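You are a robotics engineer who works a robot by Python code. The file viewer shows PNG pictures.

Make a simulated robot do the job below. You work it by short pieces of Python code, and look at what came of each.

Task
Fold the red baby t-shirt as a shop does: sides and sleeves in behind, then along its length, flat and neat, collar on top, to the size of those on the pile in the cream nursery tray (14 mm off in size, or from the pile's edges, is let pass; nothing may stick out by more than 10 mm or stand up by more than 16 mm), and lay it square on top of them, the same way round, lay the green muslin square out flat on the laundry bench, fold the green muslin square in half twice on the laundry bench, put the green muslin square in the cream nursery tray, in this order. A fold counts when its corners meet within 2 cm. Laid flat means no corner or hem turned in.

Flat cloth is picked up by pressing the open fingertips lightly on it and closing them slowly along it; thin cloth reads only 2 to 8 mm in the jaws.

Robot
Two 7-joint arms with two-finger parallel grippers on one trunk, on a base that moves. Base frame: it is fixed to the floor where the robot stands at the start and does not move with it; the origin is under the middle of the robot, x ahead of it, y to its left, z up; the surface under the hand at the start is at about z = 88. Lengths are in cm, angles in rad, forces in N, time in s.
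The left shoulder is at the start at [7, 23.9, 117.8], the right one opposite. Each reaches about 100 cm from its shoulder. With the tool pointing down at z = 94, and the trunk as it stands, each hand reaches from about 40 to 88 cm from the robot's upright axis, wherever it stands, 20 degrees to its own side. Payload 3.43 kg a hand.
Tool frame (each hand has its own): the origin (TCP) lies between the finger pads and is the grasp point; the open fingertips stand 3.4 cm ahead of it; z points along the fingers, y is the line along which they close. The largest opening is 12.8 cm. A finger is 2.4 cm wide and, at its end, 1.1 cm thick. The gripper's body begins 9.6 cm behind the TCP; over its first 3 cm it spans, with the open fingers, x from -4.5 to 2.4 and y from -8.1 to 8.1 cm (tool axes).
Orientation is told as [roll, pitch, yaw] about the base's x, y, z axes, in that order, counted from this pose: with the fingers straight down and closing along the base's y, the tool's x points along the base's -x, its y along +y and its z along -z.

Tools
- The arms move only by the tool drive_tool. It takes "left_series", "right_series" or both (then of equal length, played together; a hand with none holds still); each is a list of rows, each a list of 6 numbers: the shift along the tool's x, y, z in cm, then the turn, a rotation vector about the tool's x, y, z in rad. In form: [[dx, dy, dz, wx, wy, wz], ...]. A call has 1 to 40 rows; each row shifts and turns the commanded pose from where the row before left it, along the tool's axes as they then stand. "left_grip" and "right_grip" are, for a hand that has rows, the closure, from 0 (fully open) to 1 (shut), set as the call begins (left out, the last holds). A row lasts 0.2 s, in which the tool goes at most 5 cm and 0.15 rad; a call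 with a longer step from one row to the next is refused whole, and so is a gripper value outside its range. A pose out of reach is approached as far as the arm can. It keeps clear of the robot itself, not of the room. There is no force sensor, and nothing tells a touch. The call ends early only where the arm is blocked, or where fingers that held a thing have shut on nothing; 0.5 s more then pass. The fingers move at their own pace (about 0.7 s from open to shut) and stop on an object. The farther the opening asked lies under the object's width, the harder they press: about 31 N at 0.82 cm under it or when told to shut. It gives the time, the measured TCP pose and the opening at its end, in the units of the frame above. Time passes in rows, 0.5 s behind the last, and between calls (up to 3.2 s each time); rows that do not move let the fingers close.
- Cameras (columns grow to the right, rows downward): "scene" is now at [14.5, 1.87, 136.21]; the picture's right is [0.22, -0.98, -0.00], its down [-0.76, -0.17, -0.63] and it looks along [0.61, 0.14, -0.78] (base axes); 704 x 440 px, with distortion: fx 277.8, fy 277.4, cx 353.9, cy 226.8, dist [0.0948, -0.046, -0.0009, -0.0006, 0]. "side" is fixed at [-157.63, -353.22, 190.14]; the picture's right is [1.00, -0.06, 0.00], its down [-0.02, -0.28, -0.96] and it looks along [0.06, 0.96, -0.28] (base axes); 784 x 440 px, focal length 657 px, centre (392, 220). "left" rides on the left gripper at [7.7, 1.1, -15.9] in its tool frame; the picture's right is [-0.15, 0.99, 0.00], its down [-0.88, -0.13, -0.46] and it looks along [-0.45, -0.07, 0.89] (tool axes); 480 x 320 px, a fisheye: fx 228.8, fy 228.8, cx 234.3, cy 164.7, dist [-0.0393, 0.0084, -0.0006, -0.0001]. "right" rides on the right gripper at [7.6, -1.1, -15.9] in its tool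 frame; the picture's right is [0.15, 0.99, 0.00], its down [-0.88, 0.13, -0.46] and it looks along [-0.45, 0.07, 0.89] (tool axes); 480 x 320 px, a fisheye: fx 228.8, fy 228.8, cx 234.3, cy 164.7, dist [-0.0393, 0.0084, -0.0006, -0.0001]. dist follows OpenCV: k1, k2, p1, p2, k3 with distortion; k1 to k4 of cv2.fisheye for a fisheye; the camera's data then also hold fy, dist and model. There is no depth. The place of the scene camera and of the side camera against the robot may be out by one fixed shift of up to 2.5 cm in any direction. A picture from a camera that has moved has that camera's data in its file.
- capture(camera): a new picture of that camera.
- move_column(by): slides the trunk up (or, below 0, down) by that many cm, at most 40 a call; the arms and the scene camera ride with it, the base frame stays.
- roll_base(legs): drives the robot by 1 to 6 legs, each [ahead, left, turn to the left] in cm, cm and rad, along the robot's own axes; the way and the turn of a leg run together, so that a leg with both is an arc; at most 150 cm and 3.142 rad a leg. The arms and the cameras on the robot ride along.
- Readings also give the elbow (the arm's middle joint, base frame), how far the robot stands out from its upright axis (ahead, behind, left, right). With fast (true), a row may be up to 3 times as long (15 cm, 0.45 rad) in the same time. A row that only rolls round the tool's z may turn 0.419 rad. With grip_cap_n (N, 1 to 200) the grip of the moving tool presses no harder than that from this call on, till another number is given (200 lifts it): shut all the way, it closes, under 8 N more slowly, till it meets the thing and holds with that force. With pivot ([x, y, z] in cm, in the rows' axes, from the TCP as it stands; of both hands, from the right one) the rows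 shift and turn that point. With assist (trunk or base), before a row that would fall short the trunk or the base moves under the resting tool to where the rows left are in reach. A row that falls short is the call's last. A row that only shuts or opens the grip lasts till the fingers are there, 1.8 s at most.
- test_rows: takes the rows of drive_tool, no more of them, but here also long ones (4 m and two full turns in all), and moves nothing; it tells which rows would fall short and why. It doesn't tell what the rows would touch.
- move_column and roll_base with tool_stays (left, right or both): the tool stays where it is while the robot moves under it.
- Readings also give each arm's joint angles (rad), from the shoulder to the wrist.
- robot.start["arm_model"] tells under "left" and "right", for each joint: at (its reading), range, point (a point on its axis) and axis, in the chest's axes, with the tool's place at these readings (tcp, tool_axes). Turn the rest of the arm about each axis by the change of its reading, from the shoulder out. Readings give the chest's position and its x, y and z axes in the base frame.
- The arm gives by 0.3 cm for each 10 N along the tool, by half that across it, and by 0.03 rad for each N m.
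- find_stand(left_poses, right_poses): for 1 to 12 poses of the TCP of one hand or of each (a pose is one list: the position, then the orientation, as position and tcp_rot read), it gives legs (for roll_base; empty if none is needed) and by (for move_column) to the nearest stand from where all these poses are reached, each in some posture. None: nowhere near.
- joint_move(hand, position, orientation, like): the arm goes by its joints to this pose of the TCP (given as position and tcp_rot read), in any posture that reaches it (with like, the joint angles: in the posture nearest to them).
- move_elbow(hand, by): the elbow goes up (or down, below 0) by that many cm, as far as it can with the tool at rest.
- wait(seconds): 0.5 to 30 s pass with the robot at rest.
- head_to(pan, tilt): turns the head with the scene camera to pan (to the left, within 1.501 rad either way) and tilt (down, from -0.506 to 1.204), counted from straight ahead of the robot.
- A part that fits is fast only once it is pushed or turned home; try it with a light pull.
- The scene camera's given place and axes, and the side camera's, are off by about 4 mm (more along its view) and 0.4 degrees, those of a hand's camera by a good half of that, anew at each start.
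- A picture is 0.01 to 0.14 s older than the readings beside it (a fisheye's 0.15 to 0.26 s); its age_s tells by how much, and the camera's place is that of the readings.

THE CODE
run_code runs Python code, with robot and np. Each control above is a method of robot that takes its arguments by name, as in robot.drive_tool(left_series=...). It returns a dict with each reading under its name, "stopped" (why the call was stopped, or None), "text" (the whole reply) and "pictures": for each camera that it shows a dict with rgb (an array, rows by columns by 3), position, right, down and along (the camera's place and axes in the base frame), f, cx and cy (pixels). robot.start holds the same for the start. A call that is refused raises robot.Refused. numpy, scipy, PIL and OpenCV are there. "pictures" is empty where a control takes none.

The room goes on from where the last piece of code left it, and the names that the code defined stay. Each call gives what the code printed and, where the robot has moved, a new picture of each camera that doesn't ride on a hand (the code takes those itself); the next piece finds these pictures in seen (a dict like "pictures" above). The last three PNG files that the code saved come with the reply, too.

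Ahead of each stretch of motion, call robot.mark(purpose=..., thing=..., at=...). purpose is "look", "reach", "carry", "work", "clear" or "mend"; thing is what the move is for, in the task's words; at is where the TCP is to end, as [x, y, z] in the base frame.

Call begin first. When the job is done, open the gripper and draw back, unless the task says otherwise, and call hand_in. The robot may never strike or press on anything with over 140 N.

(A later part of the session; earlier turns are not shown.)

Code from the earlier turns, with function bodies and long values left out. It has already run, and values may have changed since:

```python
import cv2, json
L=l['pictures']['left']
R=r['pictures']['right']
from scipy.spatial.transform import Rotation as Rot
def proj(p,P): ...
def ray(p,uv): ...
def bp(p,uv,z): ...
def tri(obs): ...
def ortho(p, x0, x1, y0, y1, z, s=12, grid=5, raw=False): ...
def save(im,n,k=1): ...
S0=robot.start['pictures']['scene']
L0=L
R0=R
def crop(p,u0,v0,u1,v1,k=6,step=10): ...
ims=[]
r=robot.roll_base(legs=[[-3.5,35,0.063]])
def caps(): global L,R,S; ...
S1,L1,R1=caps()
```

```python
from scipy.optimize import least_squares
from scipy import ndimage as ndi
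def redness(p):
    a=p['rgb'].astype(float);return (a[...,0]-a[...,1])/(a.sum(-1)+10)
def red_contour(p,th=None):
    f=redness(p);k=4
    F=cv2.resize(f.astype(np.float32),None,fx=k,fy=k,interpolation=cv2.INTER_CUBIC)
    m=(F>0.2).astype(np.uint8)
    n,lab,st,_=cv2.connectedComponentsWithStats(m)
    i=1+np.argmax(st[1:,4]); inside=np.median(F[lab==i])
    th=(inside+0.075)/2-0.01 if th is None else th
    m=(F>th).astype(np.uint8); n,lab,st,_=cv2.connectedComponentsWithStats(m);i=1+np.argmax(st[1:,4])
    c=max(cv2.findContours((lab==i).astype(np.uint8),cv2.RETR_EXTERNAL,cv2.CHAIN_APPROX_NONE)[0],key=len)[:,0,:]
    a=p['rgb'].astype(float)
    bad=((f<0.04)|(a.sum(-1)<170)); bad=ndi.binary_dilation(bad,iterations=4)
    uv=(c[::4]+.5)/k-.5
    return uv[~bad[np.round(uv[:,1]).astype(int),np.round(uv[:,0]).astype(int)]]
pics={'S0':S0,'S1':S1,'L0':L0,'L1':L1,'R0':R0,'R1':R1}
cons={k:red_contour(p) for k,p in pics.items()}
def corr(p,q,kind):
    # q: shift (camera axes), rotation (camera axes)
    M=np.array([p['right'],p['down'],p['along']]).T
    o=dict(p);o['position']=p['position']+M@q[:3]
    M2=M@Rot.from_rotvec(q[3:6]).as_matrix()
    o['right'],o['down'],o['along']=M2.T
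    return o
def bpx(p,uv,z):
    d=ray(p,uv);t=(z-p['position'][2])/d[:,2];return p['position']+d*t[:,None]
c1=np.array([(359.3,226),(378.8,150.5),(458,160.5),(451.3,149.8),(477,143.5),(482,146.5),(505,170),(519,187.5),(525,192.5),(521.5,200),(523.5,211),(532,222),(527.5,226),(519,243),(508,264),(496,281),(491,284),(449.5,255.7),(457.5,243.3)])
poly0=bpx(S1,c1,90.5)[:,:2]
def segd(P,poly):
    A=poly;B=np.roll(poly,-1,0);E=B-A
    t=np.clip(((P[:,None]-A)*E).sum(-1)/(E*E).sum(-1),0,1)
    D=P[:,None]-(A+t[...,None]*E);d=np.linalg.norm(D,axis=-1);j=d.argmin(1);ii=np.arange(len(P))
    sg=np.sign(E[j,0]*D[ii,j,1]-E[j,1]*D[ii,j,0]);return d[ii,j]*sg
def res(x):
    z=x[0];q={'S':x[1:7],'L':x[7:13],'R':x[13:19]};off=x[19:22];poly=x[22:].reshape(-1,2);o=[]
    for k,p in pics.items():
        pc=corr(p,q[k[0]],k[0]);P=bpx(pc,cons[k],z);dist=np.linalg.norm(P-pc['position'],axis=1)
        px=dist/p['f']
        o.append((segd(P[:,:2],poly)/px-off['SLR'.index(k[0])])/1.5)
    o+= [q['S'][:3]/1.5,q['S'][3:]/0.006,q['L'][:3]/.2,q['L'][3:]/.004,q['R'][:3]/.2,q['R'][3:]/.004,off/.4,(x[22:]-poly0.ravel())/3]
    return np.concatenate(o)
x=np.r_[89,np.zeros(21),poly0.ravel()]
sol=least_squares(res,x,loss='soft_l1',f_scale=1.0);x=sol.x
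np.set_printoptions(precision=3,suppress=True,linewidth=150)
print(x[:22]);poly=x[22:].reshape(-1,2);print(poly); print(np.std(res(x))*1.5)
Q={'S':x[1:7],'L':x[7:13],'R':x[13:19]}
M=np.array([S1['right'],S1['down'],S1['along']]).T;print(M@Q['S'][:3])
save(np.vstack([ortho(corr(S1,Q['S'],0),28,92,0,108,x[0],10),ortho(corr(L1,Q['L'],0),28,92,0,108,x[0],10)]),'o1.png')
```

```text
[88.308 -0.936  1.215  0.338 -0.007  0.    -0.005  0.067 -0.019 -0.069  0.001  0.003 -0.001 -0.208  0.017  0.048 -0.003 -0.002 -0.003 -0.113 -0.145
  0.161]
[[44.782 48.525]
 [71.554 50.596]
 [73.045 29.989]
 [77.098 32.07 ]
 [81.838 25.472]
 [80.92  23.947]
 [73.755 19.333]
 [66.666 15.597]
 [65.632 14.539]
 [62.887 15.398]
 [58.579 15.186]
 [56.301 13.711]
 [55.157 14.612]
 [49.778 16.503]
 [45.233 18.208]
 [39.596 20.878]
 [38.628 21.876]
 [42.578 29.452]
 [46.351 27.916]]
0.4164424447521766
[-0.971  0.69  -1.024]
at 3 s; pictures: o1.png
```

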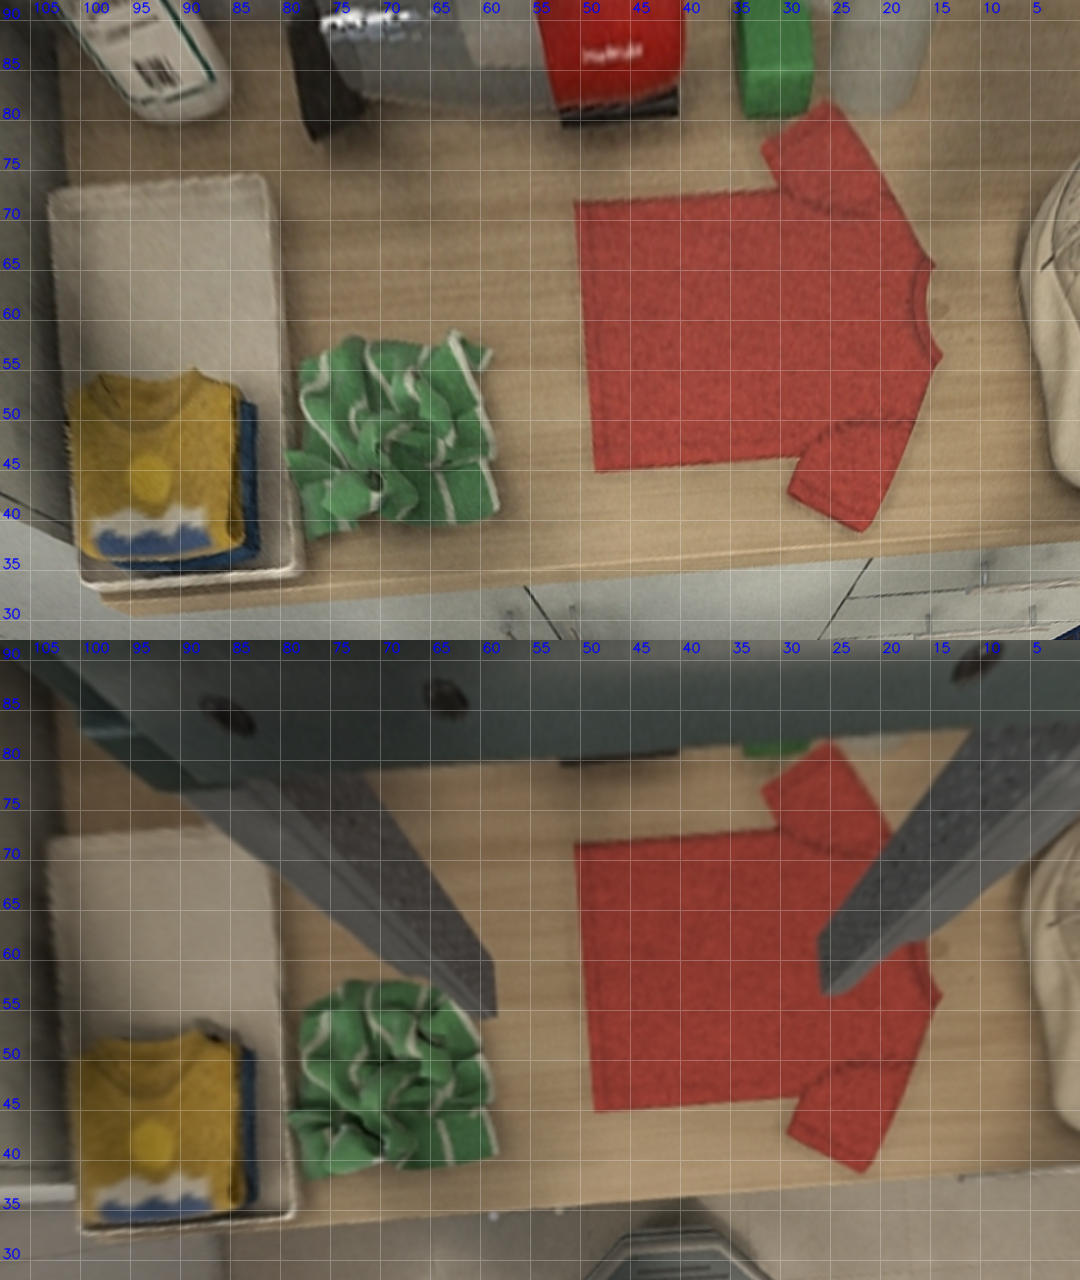

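```python
S1c=corr(S1,Q['S'],0);L1c=corr(L1,Q['L'],0);R1c=corr(R1,Q['R'],0);S0c=corr(S0,Q['S'],0)
print('sun',tri([(S1c,(176.5,185.3)),(L1c,(416.5,78))]))
print('colR',tri([(S1c,(220.5,161)),(L1c,(402,118))]))
print('colL',tri([(S1c,(186.5,154.5)),(L1c,(424,116.5))]))
print('tray nr',tri([(S1c,(208.5,227.5)),(L1c,(380,44.5))]))
print('tray nl',tri([(S1c,(116.5,211)),(L1c,(432,52))]))
print('tray fl',tri([(S1c,(210,116)),(L1c,(420,175))]))
print('shR',tri([(S1c,(229,166.5)),(L1c,(394,112.5))]))
print('nearR',tri([(S1c,(191,211)),(L1c,(398.5,52))]))
ims=[np.hstack([ortho(p,30,60,76,106,z,16,grid=2) for p in (S1c,L1c,R1c)]) for z in (91,92.5)]
save(np.vstack(ims),'o1.png')
```

```text
sun (array([41.21, 88.64, 92.17]), [array([-0.4, -0.2]), array([-0.3, -0. ])])
colR (array([52.1 , 85.43, 91.28]), [array([-0.1, -0.1]), array([-0.1, -0. ])])
colL (array([51.18, 93.72, 91.91]), [array([-0.6, -0.4]), array([-0.4, -0.1])])
tray nr (array([34.6 , 77.83, 89.5 ]), [array([-0.9, -0.4]), array([-0.7,  0. ])])
tray nl (array([32.94, 97.96, 89.6 ]), [array([-0.4, -0.2]), array([-0.2, -0. ])])
tray fl (array([ 71.59, 102.18,  88.88]), [array([0.1, 0.1]), array([0.1, 0. ])])
shR (array([50.71, 82.17, 91.47]), [array([0.2, 0.1]), array([0.1, 0. ])])
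nearR (array([35.76, 81.4 , 92.28]), [array([-1.7, -0.8]), array([-1.3, -0. ])])
at 3 s; pictures: o1.png
```

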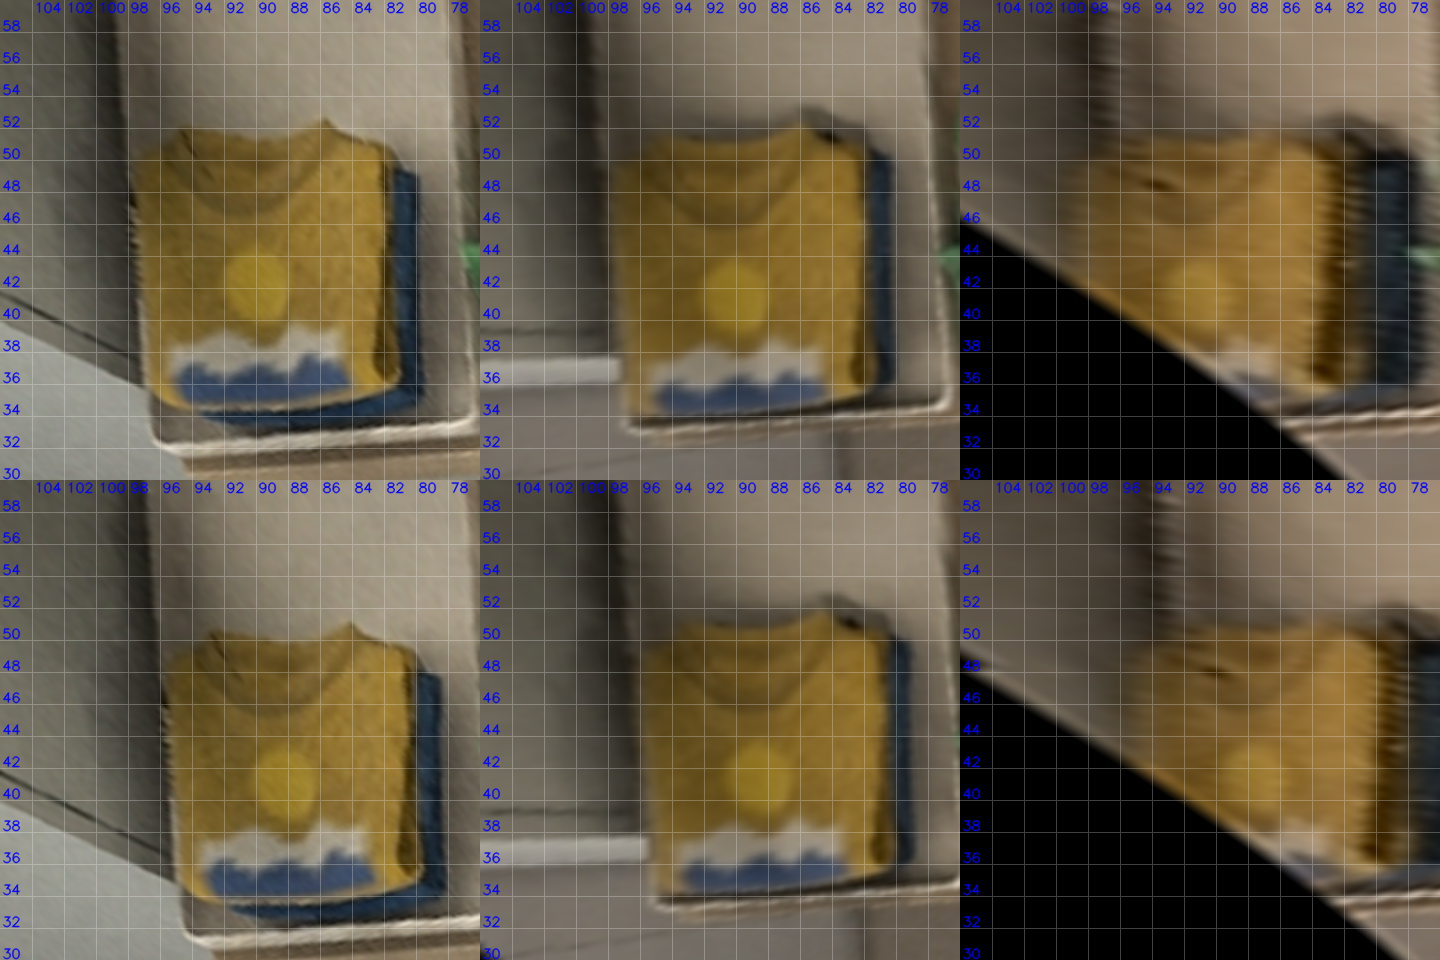

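```python
SD=seen['side']
save(crop(SD,590,0,750,230,5),'a.png')
D0=np.diag([-1.,1,-1])
def Rm(rpy): return Rot.from_euler('xyz',rpy).as_matrix()@D0
def rpy(Rr): return Rot.from_matrix(Rr@D0).as_euler('xyz')
state=r
CMD={}
def sync(r,hands=('left','right')):
    for h in hands: CMD[h]=(np.array(r[h+'_position'],float),Rm(r[h+'_tcp_rot']))
sync(r)
def rows_of(start,poses):
    p,Rr=start;out=[]
    for q,Rq in poses:
        out.append([float(v) for v in np.r_[Rr.T@(q-p),Rot.from_matrix(Rr.T@Rq).as_rotvec()]]);p,Rr=q,Rq
    return out
def ori(yaw,lean=(0,0)):
    # lean: horizontal vector (rad) toward which the hand's body leans from upright
    l=np.array([lean[0],lean[1],0.]);return Rot.from_rotvec(np.cross([0,0,1.],l)).as_matrix()@Rm([0,0,yaw])
def tip(P,Rr): return (np.array(P,float)-3.4*Rr[:,2],Rr)
def seg(a,b,n,ease=False):
    w=Rot.from_matrix(a[1].T@b[1]).as_rotvec();o=[]
    for i in range(1,n+1):
        t=i/n
        if ease: t=0.5*t+0.5*(t*t*(3-2*t))
        o.append((a[0]+(b[0]-a[0])*t,a[1]@Rot.from_rotvec(w*t).as_matrix()))
    return o
def test(**k):
    a={h+'_series':rows_of(CMD[h],v) for h,v in k.items()}
    t=robot.test_rows(**a);print(t['text']);return t
O=np.array([58.17,49.56]);eu=np.array([0.0788,-0.9969]);ev=np.array([0.9969,0.0788]);ya=np.arctan2(ev[1],ev[0])
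def W(u,v,z): return np.r_[O+u*eu+v*ev,z]
for yl in (ya+np.pi/2,ya-np.pi/2):
    RL=ori(yl);RR=ori(ya+np.pi/2)
    pl=[tip(W(1.5,-11.3,92),RL),tip(W(1.5,-11.3,88),RL),tip(W(1.5,-19.3,89),RL),tip(W(1.5,-17,92),RL),tip(W(1.5,-14,89),ori(yl,0.7*ev))]
    pr=[tip(W(26.3,-19.3,92),RR),tip(W(26.3,-19.3,88),RR),tip(W(26.3,-27.3,89),RR),tip(W(26.3,-17,98),RR),tip(W(26.3,-6,89),ori(ya+np.pi/2,0.7*ev))]
    test(left=pl,right=pr)
```

```text
right hand would fall short: row 3, 5 (row 3: joint 2, 4 at its end (1 is at the shoulder); short by 0.6 cm and 0.0 rad; another posture of the arm reaches the last pose; with assist the robot looks for a place from which the rows are in reach)
left hand would fall short: row 1, 2, 3, 4, 5 (row 1: joint 7 at its end (1 is at the shoulder); short by 3.0 cm and 0.192 rad; another posture of the arm reaches the last pose; with assist the robot looks for a place from which the rows are in reach)
right hand would fall short: row 3, 5 (row 3: joint 2, 4 at its end (1 is at the shoulder); short by 0.6 cm and 0.0 rad; another posture of the arm reaches the last pose; with assist the robot looks for a place from which the rows are in reach)
at 3 s; pictures: scene, side, a.png
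```

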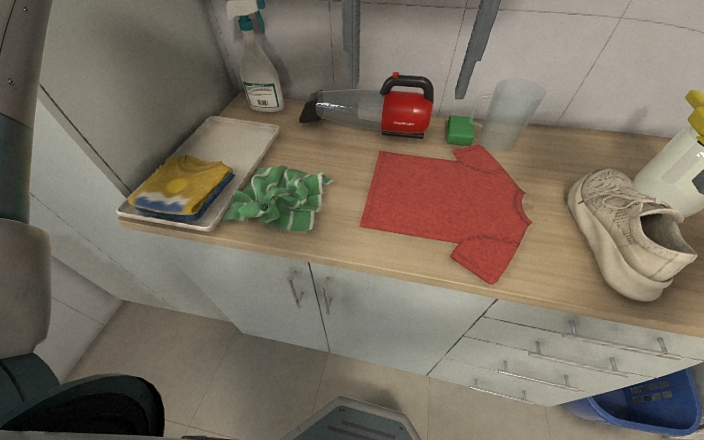

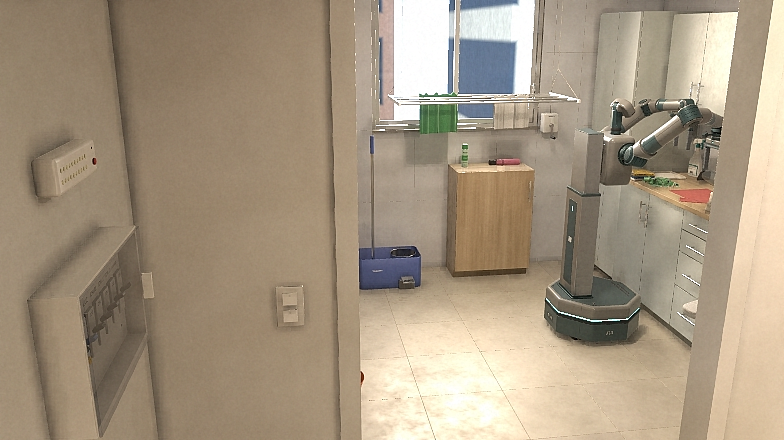

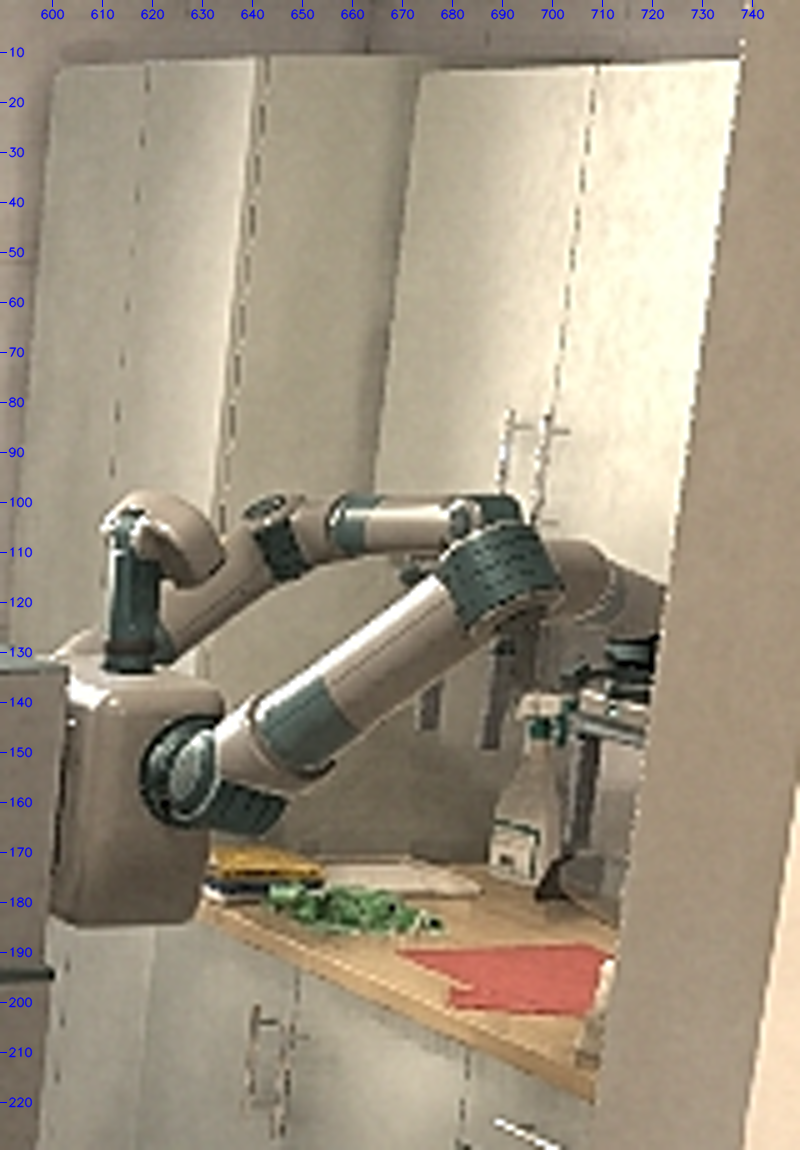

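```python
AM=robot.start['arm_model']
def fk(h,q,r=None):
    r=r or state;m=AM[h];Rr=np.eye(3);t=np.zeros(3);pts=[]
    for i in range(7):
        p=np.array(m['point'][i]);a=np.array(m['axis'][i]);a=a/np.linalg.norm(a)
        pts.append(Rr@p+t)
        Ri=Rot.from_rotvec(a*(q[i]-m['at'][i])).as_matrix()
        t=Rr@(p-Ri@p)+t;Rr=Rr@Ri
    C=np.array(r['chest axes']).T;c=np.array(r['chest position'])
    return C@(Rr@np.array(m['tcp'])+t)+c, C@Rr@np.array(m['tool_axes']).T, np.array(pts)@C.T+c
def ik(h,pose,q0,r=None,w=0.02):
    lo,hi=np.array(AM[h]['range']).T
    def f(q):
        p,Rr,_=fk(h,q,r);return np.r_[(p-pose[0]),20*Rot.from_matrix(Rr@pose[1].T).as_rotvec(),w*(q-q0)]
    s=least_squares(f,np.clip(q0,lo+.021,hi-.021),bounds=(lo+.02,hi-.02));return s.x,np.linalg.norm(s.fun[:6])
def chain(h,poses,r=None):
    q=np.array(state[h+'_joint angles'])
    for P in poses:
        q,e=ik(h,P,q,r);pts=fk(h,q,r)[2];print(h,np.round(P[0],1),np.round(q,2),round(e,2),'elb',np.round(pts[3]),'wr',np.round(pts[5]))
for h in CMD: print(fk(h,state[h+'_joint angles'])[0],CMD[h][0])
chain('right',pr)
RL=ori(ya+np.pi/2)
pl=[tip(W(1.5,-11.3,92),RL),tip(W(1.5,-11.3,88),RL),tip(W(1.5,-19.3,89),RL),tip(W(1.5,-17,92),RL),tip(W(1.5,-14,89),ori(ya+np.pi/2,0.7*ev))]
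chain('left',pl)
for l in (0.3,0.45,0.6,0.7):
    print(l);test(right=[pr[0],pr[1],tip(W(26.3,-25.3,89),RR),pr[3],tip(W(26.3,-6,89),ori(ya+np.pi/2,l*ev))])
```

```text
[ 46.571  43.532 120.535] [ 47.01  43.39 120.35]
[ 44.008   0.454 115.194] [ 44.41   0.36 114.94]
right [41.  21.8 95.4] [-1.03  2.55  0.93  2.29  1.73 -1.05 -0.07] 0.0 elb [ 38.  -8. 135.] wr [ 41.  22. 119.]
right [41.  21.8 91.4] [-1.13  2.55  0.92  2.29  1.6  -1.05 -0.01] 0.04 elb [ 40.  -8. 132.] wr [ 41.  22. 115.]
right [33.  21.2 92.4] [-1.13  2.54  0.97  2.49  1.56 -1.09  0.19] 0.77 elb [ 39.  -8. 132.] wr [ 34.  22. 116.]
right [ 43.3  22.  101.4] [-1.03  2.49  1.1   2.2   1.86 -1.24 -0.18] 0.0 elb [ 37. -10. 135.] wr [ 43.  22. 125.]
right [56.4 23.  91.6] [-1.13  2.55  0.81  1.66  2.4  -1.19 -0.87] 10.68 elb [ 40.  -8. 131.] wr [ 61.  14. 116.]
left [47.  47.2 95.4] [ 1.81  0.47 -1.85  1.98 -1.44  1.34 -0.1 ] 0.0 elb [ 38.  79. 126.] wr [ 47.  47. 119.]
left [47.  47.2 91.4] [ 1.75  0.46 -1.89  1.98 -1.51  1.29 -0.08] 0.0 elb [ 39.  79. 124.] wr [ 47.  47. 115.]
left [39.  46.5 92.4] [ 1.78  0.47 -1.88  2.22 -1.54  1.29  0.16] 0.0 elb [ 38.  79. 125.] wr [ 39.  47. 116.]
left [41.3 46.7 95.4] [ 1.82  0.48 -1.84  2.16 -1.46  1.33  0.07] 0.0 elb [ 38.  79. 127.] wr [ 41.  47. 119.]
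left [46.5 47.1 91.6] [ 1.53  0.36 -1.72  1.42 -0.97  1.74 -0.49] 0.0 elb [ 41.  74. 115.] wr [ 62.  48. 110.]
0.3
right hand would fall short: row 5 (row 5: joint 1, 2 at its end (1 is at the shoulder); short by 7.6 cm and 0.14 rad; another posture of the arm reaches the last pose; with assist the robot looks for a place from which the rows are in reach)
0.45
right hand would fall short: row 5 (row 5: joint 1, 2 at its end (1 is at the shoulder); short by 8.9 cm and 0.262 rad; another posture of the arm reaches the last pose; with assist the robot looks for a place from which the rows are in reach)
0.6
right hand would fall short: row 5 (row 5: joint 1, 2 at its end (1 is at the shoulder); short by 10.1 cm and 0.367 rad; another posture of the arm reaches the last pose; with assist the robot looks for a place from which the rows are in reach)
0.7
right hand would fall short: row 5 (row 5: joint 1, 2 at its end (1 is at the shoulder); short by 10.9 cm and 0.454 rad; another posture of the arm reaches the last pose; with assist the robot looks for a place from which the rows are in reach)
at 3 s; pictures: scene, side
```

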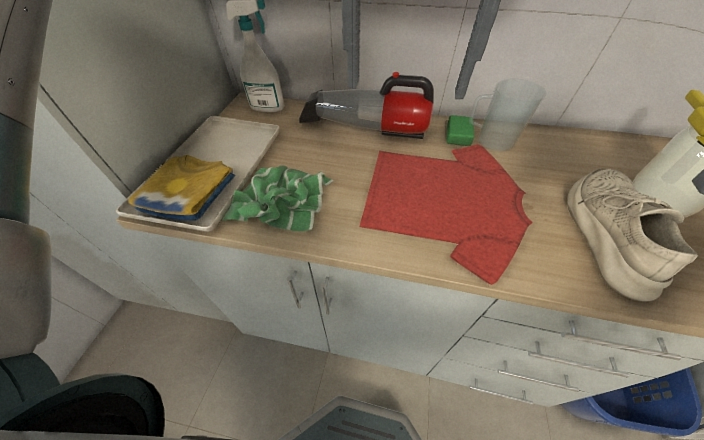

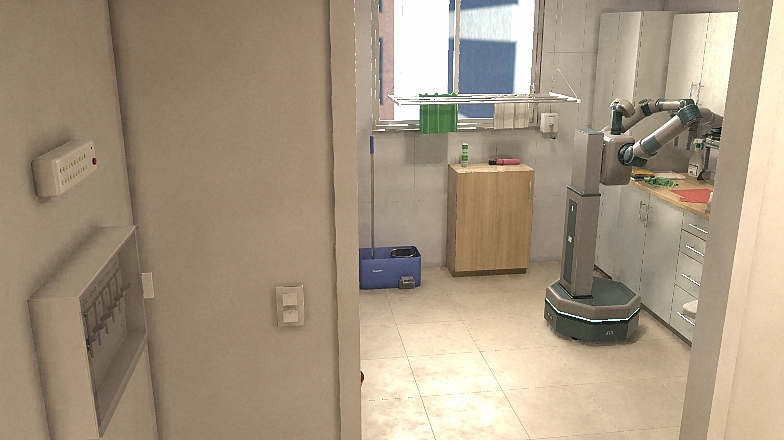

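```python
goal=tip(W(26.3,-19.3,104),RR)
q0=np.array(state['right_joint angles'])
for g in ([1.9,.5,-1.9,2.2,1.7,-1.3,0],[1.9,.5,-1.9,2.2,-1.4,1.3,3],[2.3,.7,-2.3,2.2,1.7,-1.3,0],[2.0,.5,-2.1,2.2,1.7,-1.3,0]):
    q,e=ik('right',goal,np.array(g));print(np.round(q,2),round(e,2),fk('right',q)[2][3])
q,e=ik('right',goal,np.array([1.9,.5,-1.9,2.2,1.7,-1.3,0]));qg=q
for t in np.linspace(0,1,11):
    p,Rr,pts=fk('right',q0+(q-q0)*t);print(round(t,1),np.round(p),np.round(Rr[:,2],2),np.round(pts[3]),np.round(pts[5]))
q=qg
for P in pr+[tip(W(26.3,11,88),RR)]:
    q,e=ik('right',P,q);pts=fk('right',q)[2];print(np.round(P[0],1),np.round(q,2),round(e,2),'elb',np.round(pts[3]),'wr',np.round(pts[5]))
```

```text
[ 2.08  0.71 -1.79  2.23  1.95 -1.44 -0.13] 0.0 [ 36.113 -11.499 134.103]
[ 2.15  0.7  -1.87  2.22 -1.17  1.38  2.98] 0.0 [ 35.33  -11.129 136.044]
[ 2.29  0.65 -2.05  2.23  2.03 -1.25 -0.22] 0.0 [ 33.461  -9.811 140.293]
[ 2.18  0.69 -1.91  2.23  1.98 -1.36 -0.17] 0.0 [ 34.964 -10.927 136.905]
0.0 [ 44.   0. 115.] [-0. -0. -1.] [ 17. -19. 145.] [ 44.   0. 139.]
0.1 [ 41.  -5. 115.] [ 0.05  0.1  -0.99] [ 11. -24. 141.] [ 40.  -8. 138.]
0.2 [ 39.  -8. 112.] [ 0.09  0.23 -0.97] [  7. -27. 135.] [ 37. -14. 135.]
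0.3 [ 39.  -8. 109.] [ 0.1   0.36 -0.93] [  6. -30. 128.] [ 36. -16. 131.]
0.4 [ 39.  -4. 106.] [ 0.07  0.48 -0.88] [  8. -31. 121.] [ 38. -16. 127.]
0.5 [ 40.   1. 104.] [ 0.02  0.55 -0.83] [ 12. -30. 117.] [ 40. -12. 124.]
0.6 [ 41.   7. 104.] [-0.05  0.57 -0.82] [ 19. -28. 115.] [ 43.  -6. 123.]
0.7 [ 42.  13. 104.] [-0.12  0.52 -0.85] [ 25. -25. 116.] [ 44.   1. 124.]
0.8 [ 41.  18. 105.] [-0.14  0.4  -0.91] [ 31. -21. 120.] [ 45.   9. 127.]
0.9 [ 41.  21. 106.] [-0.1   0.22 -0.97] [ 35. -17. 126.] [ 43.  16. 129.]
1.0 [ 41.  22. 107.] [ 0.  0. -1.] [ 36. -11. 134.] [ 41.  22. 131.]
[41.  21.8 95.4] [ 1.87  0.7  -1.91  2.29  1.66 -1.31 -0.04] 0.0 elb [ 39. -11. 127.] wr [ 41.  22. 119.]
[41.  21.8 91.4] [ 1.8   0.69 -1.95  2.29  1.55 -1.28 -0.01] 0.0 elb [ 40. -11. 125.] wr [ 41.  22. 115.]
[33.  21.2 92.4] [ 2.29  0.35 -2.55  2.49  1.58 -0.66  0.19] 0.77 elb [ 37.   1. 143.] wr [ 34.  22. 116.]
[ 43.3  22.  101.4] [ 2.35  0.51 -2.36  2.2   2.   -0.95 -0.3 ] 0.0 elb [ 34.  -5. 143.] wr [ 43.  22. 125.]
[56.4 23.  91.6] [ 1.73  0.27 -2.21  1.07  2.42 -1.72 -0.99] 0.0 elb [ 46.   6. 122.] wr [ 72.  24. 110.]
[71.2 24.2 91.4] [ 1.82  0.28 -2.23  1.12  2.08 -1.18 -0.93] 0.0 elb [ 46.   5. 126.] wr [ 71.  24. 115.]
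at 3 s; pictures: none, as the robot has not moved
```

```python
def show(r):
    global state
    state=r
    s='t %.1f stop=%s'%(r['time'],r['stopped'])
    for h in ('left','right'):
        p=np.array(r[h+'_position']);Rr=Rm(r[h+'_tcp_rot'])
        s+='\n %s tip %s err %s rerr %.3f w %.2f q %s elb %s'%(h,np.round(p+3.4*Rr[:,2],2),np.round(p-CMD[h][0],2),np.linalg.norm(Rot.from_matrix(Rr@CMD[h][1].T).as_rotvec()),r[h+'_gripper_width'],np.round(r[h+'_joint angles'],2),r[h+'_elbow'])
    print(s)
def G(w): return float(np.clip(1-w/12.8,0,1))
def drive(left=None,right=None,lw=None,rw=None,quiet=False,**kw):
    global state
    a={}
    for h,v,w in (('left',left,lw),('right',right,rw)):
        if v is not None:
            a[h+'_series']=rows_of(CMD[h],v)
            if w is not None: a[h+'_grip']=G(w)
    r=robot.drive_tool(**a,**kw)
    for h,v in (('left',left),('right',right)):
        if v is not None: CMD[h]=v[-1]
    state=r
    if r['stopped'] or not quiet: show(r)
    if r['stopped']:
        print(r['text']);raise RuntimeError('stopped')
    return r
def cc():
    global S,L,R
    caps();S=corr(S,Q['S'],0);L=corr(L,Q['L'],0);R=corr(R,Q['R'],0);return S,L,R
def hands(n='h.png',box=(60,40,420,260),k=2.6):
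    u0,v0,u1,v1=box
    save(np.hstack([L['rgb'][v0:v1,u0:u1],R['rgb'][v0:v1,u0:u1]]),n,k)
goal=tip(W(26.3,-19.3,109),RR)
q,e=ik('right',goal,qg)
robot.mark(purpose="reach",thing="red baby t-shirt",at=[float(v) for v in tip(W(26.3,-19.3,88),RR)[0]])
r=robot.joint_move(hand='right',position=[float(v) for v in goal[0]],orientation=[float(v) for v in rpy(RR)],like=[float(v) for v in q])
sync(r,['right']);show(r)
pl=seg(CMD['left'],tip(W(1.5,-11.3,90.2),RL),14,True);pr=seg(CMD['right'],tip(W(26.3,-19.3,90.2),RR),14,True)
print(np.abs(np.array(rows_of(CMD['left'],pl))).max(0))
t=test(left=pl,right=pr)
drive(pl,pr,3.2,3.2)
cc();hands()
```

```text
Traceback (most recent call last):
  File "code11", line 35, in <module>
    r=robot.joint_move(hand='right',position=[float(v) for v in goal[0]],orientation=[float(v) for v in rpy(RR)],like=[float(v) for v in q])
Refused: it found no way there; nothing moved
at 3 s; pictures: scene, side
```

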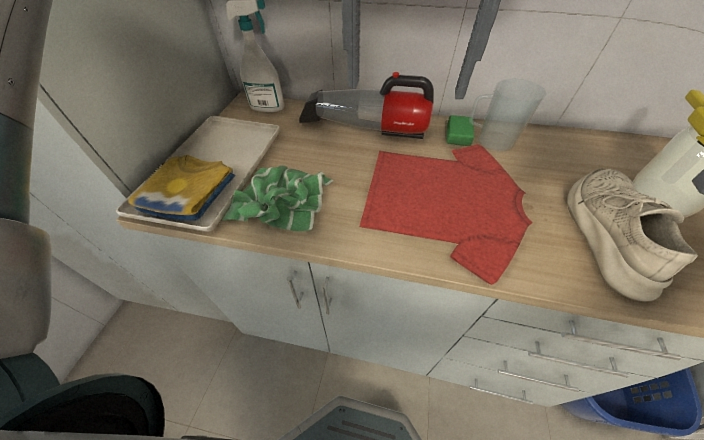

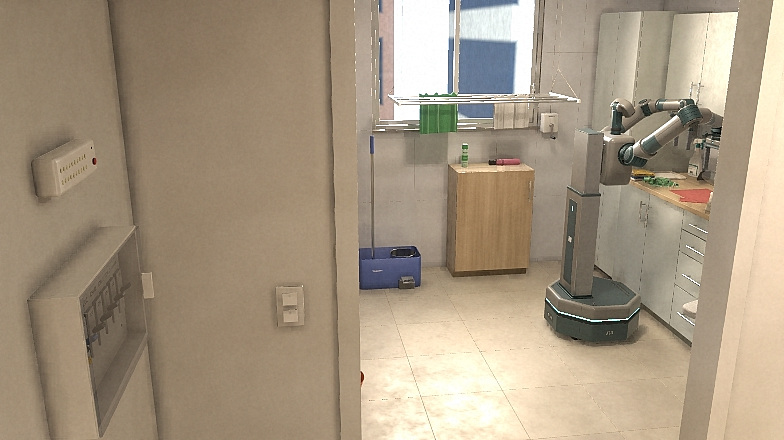

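```python
for z in (102,104,106,109):
  for g in ([1.9,.7,-1.6,2.2,1.9,-1.6,0],[2.08,.7,-1.8,2.2,1.95,-1.44,-.1],[2.3,.65,-2.05,2.2,2.0,-1.25,-.2],[2.6,.55,-2.4,2.2,2.1,-1.0,-.3]):
    goal=tip(W(26.3,-19.3,z),RR);q,e=ik('right',goal,np.array(g))
    ps=[fk('right',q0+(q-q0)*t) for t in np.linspace(0,1,31)]
    zs=[p[0][2] for p in ps]
    tips=np.array([p[0]+3.4*p[1][:,2]+s*7.5*p[1][:,1] for p in ps for s in (-1,1)])
    print(z,np.round(q,2),'sink %.1f'%(goal[0][2]-min(zs)),'low tip',np.round(tips[tips[:,2].argmin()],1),'ymin %.1f'%min(p[0][1] for p in ps))
print(tri([(S1c,(692,256)),(R1c,(222.5,92))]))
```

```text
102 [ 1.88  0.73 -1.59  2.24  1.86 -1.57 -0.07] sink 3.3 low tip [44.8  1.8 95.9] ymin -8.5
102 [ 2.05  0.71 -1.81  2.24  1.91 -1.41 -0.12] sink 2.9 low tip [45.1  2.1 96.1] ymin -8.4
102 [ 2.26  0.65 -2.07  2.24  1.98 -1.22 -0.2 ] sink 2.4 low tip [45.8  3.6 96.4] ymin -8.1
102 [ 2.48  0.5  -2.38  2.24  2.12 -0.96 -0.35] sink 1.7 low tip [46.   4.3 96.7] ymin -7.3
104 [ 1.91  0.73 -1.57  2.23  1.91 -1.59 -0.08] sink 4.0 low tip [45.   1.9 97.1] ymin -8.4
104 [ 2.08  0.71 -1.79  2.23  1.95 -1.44 -0.14] sink 3.7 low tip [45.3  2.1 97.3] ymin -8.3
104 [ 2.28  0.65 -2.05  2.23  2.02 -1.25 -0.22] sink 3.2 low tip [45.9  3.5 97.5] ymin -8.0
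104 [ 2.51  0.52 -2.35  2.23  2.17 -1.01 -0.38] sink 2.7 low tip [46.   3.9 97.7] ymin -7.3
106 [ 1.94  0.72 -1.55  2.2   1.95 -1.62 -0.09] sink 4.8 low tip [44.4 -0.3 98.3] ymin -8.3
106 [ 2.11  0.71 -1.77  2.2   1.99 -1.47 -0.15] sink 4.5 low tip [44.7 -0.3 98.4] ymin -8.3
106 [ 2.31  0.66 -2.03  2.2   2.07 -1.29 -0.24] sink 4.1 low tip [45.3  0.7 98.6] ymin -8.0
106 [ 2.54  0.53 -2.33  2.2   2.21 -1.05 -0.41] sink 3.7 low tip [46.   3.6 98.7] ymin -7.4
109 [ 1.98  0.72 -1.52  2.17  2.01 -1.66 -0.1 ] sink 6.1 low tip [43.9 -2.6 99.9] ymin -8.3
109 [ 2.15  0.71 -1.74  2.17  2.06 -1.51 -0.18] sink 5.9 low tip [ 45.   -0.4 100. ] ymin -8.3
109 [ 2.35  0.66 -2.    2.17  2.13 -1.34 -0.28] sink 5.7 low tip [ 45.4   0.4 100. ] ymin -8.0
109 [ 2.57  0.54 -2.3   2.17  2.27 -1.12 -0.44] sink 5.4 low tip [ 45.3   0.1 100. ] ymin -7.4
(array([ 42.91,  -1.4 , 100.39]), [array([6.5, 6.8]), array([3.5, 7.5])])
at 3 s; pictures: none, as the robot has not moved
```

```python
a=crop(S1,560,150,704,310,4);b=crop(S0,370,140,460,300,4);c=crop(L1,20,80,120,240,4);d=crop(R1,180,70,270,230,4)
save(np.hstack([a,b,c,d]),'a.png')
```

```text
at 3 s; pictures: a.png
```

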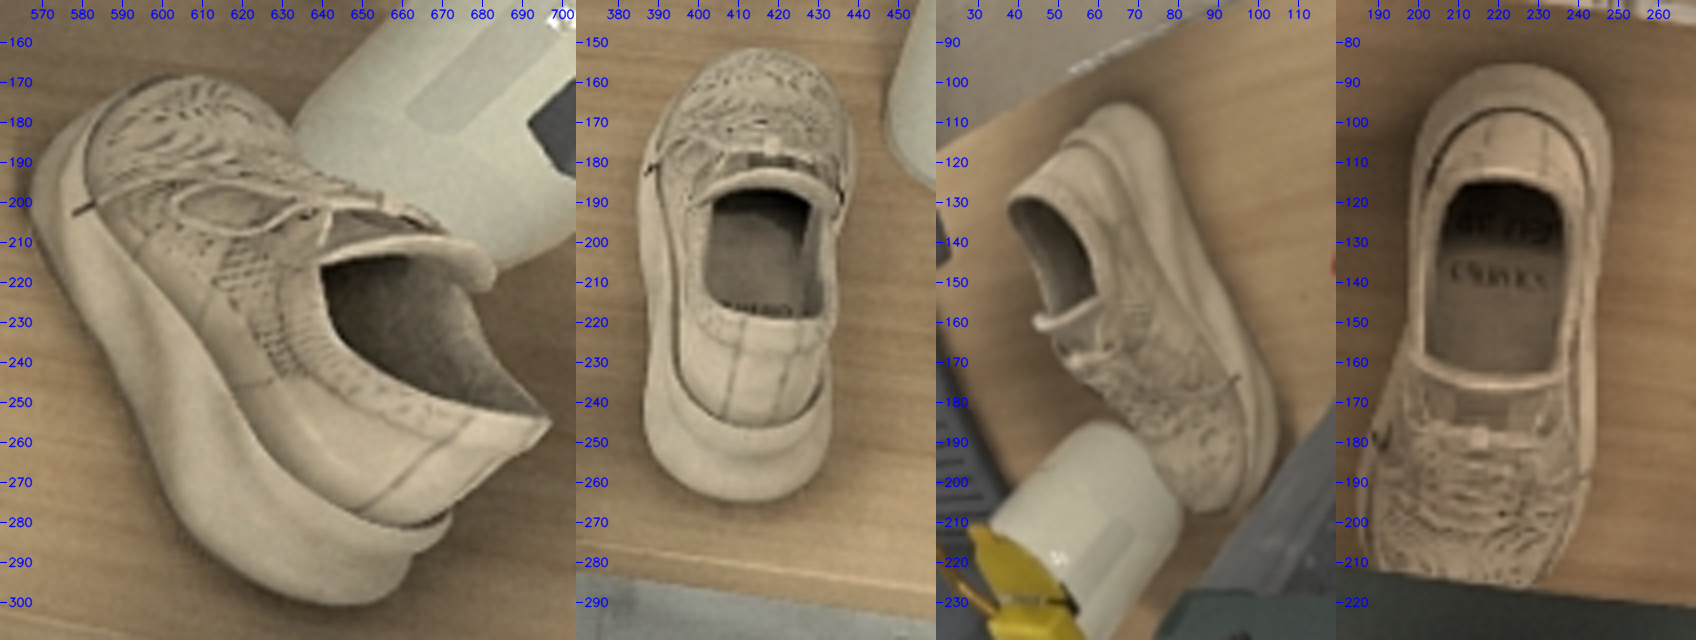

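```python
print(tri([(S1c,(688,254.5)),(R1c,(222.5,113.5)),(S0c,(417,220))]))
st=(np.array([43.,4,123]),ori(0.6))
qs,e=ik('right',st,q0);print(qs,e)
for z in (109,110,111):
    goal=tip(W(26.3,-19.3,z),RR);q,e=ik('right',goal,np.array([2.3,.65,-2.05,2.2,2.0,-1.25,-.2]))
    ps=[fk('right',qs+(q-qs)*t) for t in np.linspace(0,1,31)]
    tips=np.array([p[0]+3.4*p[1][:,2]+s*2.7*p[1][:,1] for p in ps for s in (-1,1)])
    print(z,np.round(q,2),'sink %.1f'%(goal[0][2]-min(p[0][2] for p in ps)),'low tip',np.round(tips[tips[:,2].argmin()],1))
pl=seg(CMD['left'],tip(W(1.5,-11.3,90.2),RL),14,True);pr=seg(CMD['right'],st,14,True)
print(np.abs(np.array(rows_of(CMD['left'],pl))).max(0))
t=test(left=pl,right=pr)
```

```text
(array([45.06, -1.31, 99.44]), [array([-1.2, -0.4]), array([ 1.2, -0.7]), array([ 1.6, -0.2])])
[-0.272  2.32   0.614  1.943  2.32  -1.505  0.154] 1.4792995408139399e-05
109 [ 2.35  0.66 -2.    2.17  2.13 -1.34 -0.28] sink 2.3 low tip [ 44.2   7.  106.4]
110 [ 2.36  0.66 -1.99  2.15  2.15 -1.36 -0.29] sink 2.7 low tip [ 44.2   6.8 107. ]
111 [ 2.38  0.66 -1.98  2.14  2.17 -1.38 -0.3 ] sink 3.2 low tip [ 43.8   4.2 107.5]
[0.285 0.283 2.378 0.    0.    0.14 ]
every row is in reach
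at 3 s; pictures: scene, side
```

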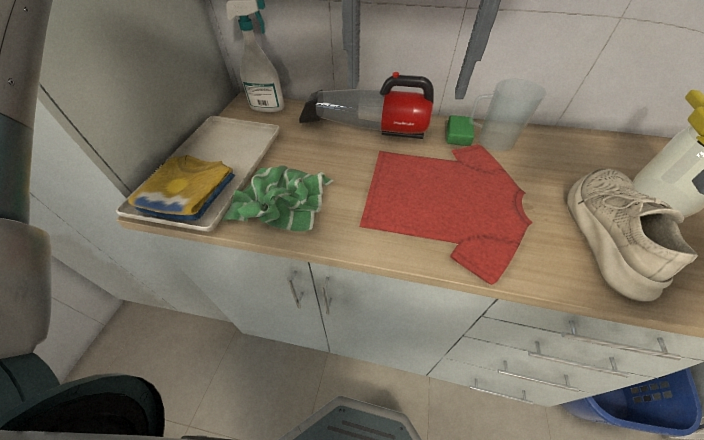

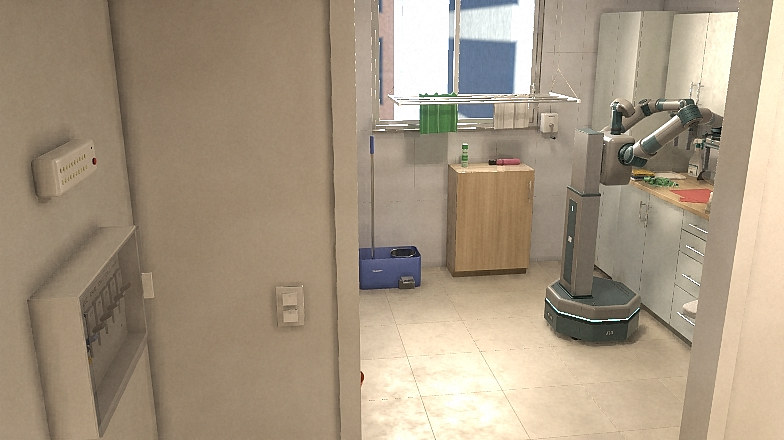

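```python
robot.mark(purpose="reach",thing="red baby t-shirt",at=[float(v) for v in tip(W(1.5,-11.3,88),RL)[0]])
drive(pl,pr,3.2,3.2)
goal=tip(W(26.3,-19.3,109),RR);q,e=ik('right',goal,np.array([2.3,.65,-2.05,2.2,2.0,-1.25,-.2]))
robot.mark(purpose="reach",thing="red baby t-shirt",at=[float(v) for v in tip(W(26.3,-19.3,88),RR)[0]])
r=robot.joint_move(hand='right',position=[float(v) for v in goal[0]],orientation=[float(v) for v in rpy(RR)],like=[float(v) for v in q])
sync(r,['right']);show(r)
drive(right=seg(CMD['right'],tip(W(26.3,-19.3,90.2),RR),7,True))
cc();hands()
```

```text
t 7.1 stop=None
 left tip [46.94 47.21 90.3 ] err [-0.07  0.02  0.1 ] rerr 0.008 w 3.23 q [ 1.89  0.44 -1.99  2.   -1.42  1.21 -0.1 ] elb [38.0, 77.7, 129.1]
 right tip [ 42.88   4.1  119.71] err [-0.1   0.09  0.11] rerr 0.005 w 3.18 q [-0.26  2.32  0.62  1.95  2.33 -1.51  0.16] elb [16.4, -17.4, 146.7]
Traceback (most recent call last):
  File "code15", line 6, in <module>
    r=robot.joint_move(hand='right',position=[float(v) for v in goal[0]],orientation=[float(v) for v in rpy(RR)],like=[float(v) for v in q])
Refused: it found no way there; nothing moved
at 7 s; pictures: scene, side
```

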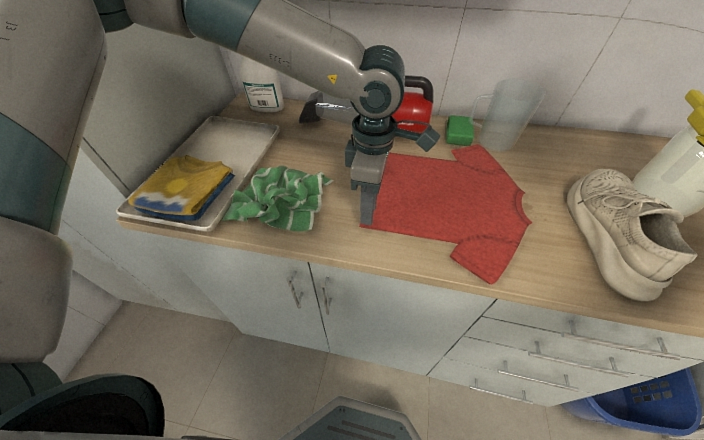

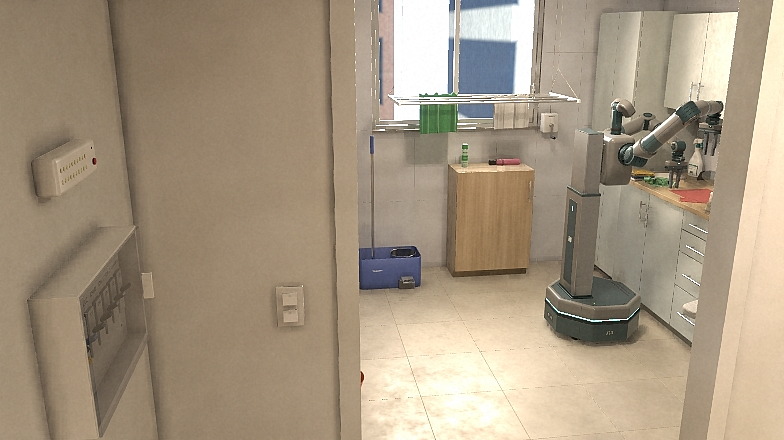

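```python
qs=np.array(state['right_joint angles'])
def evalpath(h,qs,q):
    ps=[fk(h,qs+(q-qs)*t) for t in np.linspace(0,1,31)];P=np.array([p[0] for p in ps]);a,b=P[0],P[-1]
    tt=np.clip((P-a)@(b-a)/((b-a)@(b-a)+1e-9),0,1)
    d1=np.linalg.norm(P-(a+tt[:,None]*(b-a)),axis=1).max();d2=np.linalg.norm(P-(a+np.linspace(0,1,31)[:,None]*(b-a)),axis=1).max()
    return round(d1,1),round(d2,1),round(min(a[2],b[2])-P[:,2].min(),1),round(max(np.arccos(-p[1][2,2]) for p in ps),2)
for xyz in ([41,21.8,109],[41,12,110],[45,12,110],[48,15,110],[41,5,111],[36,10,110]):
  for g in ([1.7,.8,-1.3,2.2,1.9,-1.8,0],[2.08,.7,-1.8,2.2,1.95,-1.44,-.1],[2.3,.65,-2.05,2.2,2.0,-1.25,-.2]):
    goal=tip(xyz,RR);q,e=ik('right',goal,np.array(g));print(xyz,np.round(q,2),evalpath('right',qs,q))
```

```text
code16:7: RuntimeWarning: invalid value encountered in arccos
  return round(d1,1),round(d2,1),round(min(a[2],b[2])-P[:,2].min(),1),round(max(np.arccos(-p[1][2,2]) for p in ps),2)
[41, 21.8, 109] [ 1.78  0.69 -1.26  2.16  1.96 -1.83 -0.03] (np.float64(16.3), np.float64(20.0), np.float64(3.8), np.float64(nan))
[41, 21.8, 109] [ 2.15  0.71 -1.74  2.16  2.06 -1.51 -0.18] (np.float64(15.2), np.float64(18.8), np.float64(2.6), np.float64(nan))
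[41, 21.8, 109] [ 2.35  0.66 -2.    2.16  2.13 -1.34 -0.28] (np.float64(14.5), np.float64(18.0), np.float64(2.0), np.float64(nan))
[41, 12, 110] [ 1.77  0.92 -1.22  2.19  1.99 -1.91 -0.22] (np.float64(17.3), np.float64(18.2), np.float64(3.5), np.float64(nan))
[41, 12, 110] [ 2.19  0.95 -1.75  2.19  2.05 -1.63 -0.36] (np.float64(16.9), np.float64(17.8), np.float64(3.5), np.float64(nan))
[41, 12, 110] [ 2.42  0.9  -2.05  2.19  2.1  -1.48 -0.44] (np.float64(16.5), np.float64(17.3), np.float64(3.5), np.float64(nan))
[45, 12, 110] [ 1.76  0.89 -1.24  2.07  1.92 -1.92 -0.32] (np.float64(18.2), np.float64(19.7), np.float64(4.3), np.float64(nan))
[45, 12, 110] [ 2.16  0.91 -1.77  2.07  2.01 -1.64 -0.44] (np.float64(17.6), np.float64(19.1), np.float64(4.3), np.float64(nan))
[45, 12, 110] [ 2.37  0.86 -2.06  2.07  2.08 -1.48 -0.52] (np.float64(17.1), np.float64(18.4), np.float64(4.4), np.float64(nan))
[48, 15, 110] [ 1.76  0.8  -1.27  1.98  1.88 -1.91 -0.33] (np.float64(18.5), np.float64(21.4), np.float64(5.1), np.float64(nan))
[48, 15, 110] [ 2.13  0.82 -1.77  1.98  2.   -1.62 -0.45] (np.float64(17.7), np.float64(20.3), np.float64(4.9), np.float64(nan))
[48, 15, 110] [ 2.32  0.77 -2.05  1.98  2.08 -1.46 -0.53] (np.float64(17.1), np.float64(19.4), np.float64(4.9), np.float64(nan))
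[41, 5, 111] [ 1.77  1.08 -1.19  2.16  1.99 -1.97 -0.4 ] (np.float64(17.0), np.float64(17.3), np.float64(3.3), np.float64(nan))
[41, 5, 111] [ 2.22  1.1  -1.75  2.16  2.03 -1.74 -0.51] (np.float64(17.3), np.float64(17.5), np.float64(4.0), np.float64(nan))
[41, 5, 111] [ 2.46  1.06 -2.07  2.16  2.07 -1.61 -0.58] (np.float64(17.0), np.float64(17.3), np.float64(4.5), np.float64(nan))
[36, 10, 110] [ 1.8   1.01 -1.18  2.32  2.08 -1.89 -0.16] (np.float64(16.0), np.float64(16.0), np.float64(2.5), np.float64(nan))
[36, 10, 110] [ 2.24  1.04 -1.72  2.32  2.1  -1.65 -0.3 ] (np.float64(16.1), np.float64(16.2), np.float64(2.5), np.float64(nan))
[36, 10, 110] [ 2.48  1.   -2.03  2.32  2.13 -1.51 -0.39] (np.float64(16.0), np.float64(16.0), np.float64(2.7), np.float64(nan))
at 7 s; pictures: none, as the robot has not moved
```

```python
done=False
for xyz in ([41,21.8,109],[41,15,109],[38,12,110],[36,10,110],[41,5,111],[36,0,112],[40,-5,112]):
  for g in ([2.08,.7,-1.8,2.2,1.95,-1.44,-.1],[1.7,.8,-1.3,2.2,1.9,-1.8,0],[2.4,.65,-2.2,2.2,2.0,-1.25,-.2]):
    goal=tip(xyz,RR);q,e=ik('right',goal,np.array(g))
    try:
        r=robot.joint_move(hand='right',position=[float(v) for v in goal[0]],orientation=[float(v) for v in rpy(RR)],like=[float(v) for v in q])
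        done=True;sync(r,['right']);print(xyz,g);show(r);break
    except robot.Refused as ex: print(xyz,np.round(q,2),ex)
  if done:break
```

```text
[41, 21.8, 109] [ 2.15  0.71 -1.74  2.16  2.06 -1.51 -0.18] it found no way there; nothing moved
[41, 21.8, 109] [1.7, 0.8, -1.3, 2.2, 1.9, -1.8, 0]
t 13.3 stop=None
 left tip [46.94 47.26 90.28] err [-0.07  0.08  0.08] rerr 0.007 w 3.23 q [ 1.9   0.44 -2.    2.   -1.41  1.2  -0.1 ] elb [37.9, 77.7, 129.3]
 right tip [ 40.98  21.9  108.98] err [0. 0. 0.] rerr 0.000 w 3.18 q [ 1.77  0.68 -1.24  2.17  1.97 -1.84 -0.01] elb [39.9, -10.4, 125.9]
at 13 s; pictures: scene, side
```

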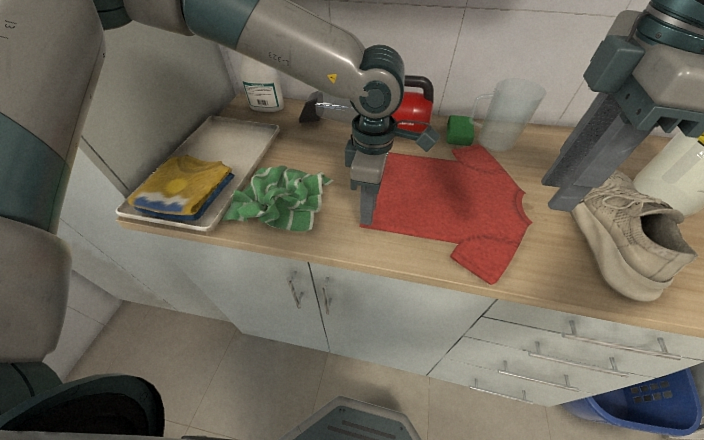

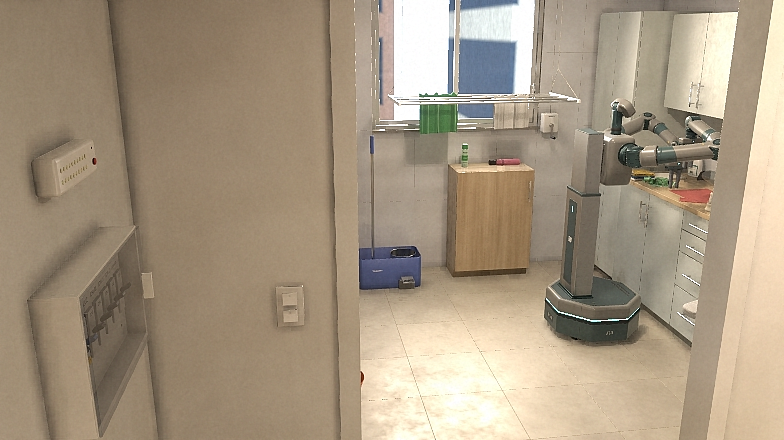

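```python
drive(right=seg(CMD['right'],tip(W(26.3,-19.3,90.2),RR),7,True))
cc();hands()
SD=robot.capture(camera='side')['pictures']['side']
print(bp(SD,[(662,108)],137),bp(SD,[(662,108)],138))
save(np.hstack([ortho(L,34,60,30,56,88.3,24,grid=2),ortho(R,30,56,10,36,88.3,24,grid=2)]),'o1.png')
```

```text
t 15.2 stop=None
 left tip [46.95 47.25 90.28] err [-0.06  0.07  0.08] rerr 0.007 w 3.23 q [ 1.9   0.44 -2.    2.   -1.41  1.2  -0.1 ] elb [37.9, 77.7, 129.4]
 right tip [41.06 21.77 90.22] err [ 0.07 -0.04  0.02] rerr 0.004 w 3.18 q [ 1.49  0.73 -1.49  2.3   1.54 -1.64 -0.01] elb [39.8, -11.8, 115.5]
[[ 54.39  88.43 137.  ]] [[ 50.4   80.12 138.  ]]
at 15 s; pictures: scene, side, h.png, o1.png
```

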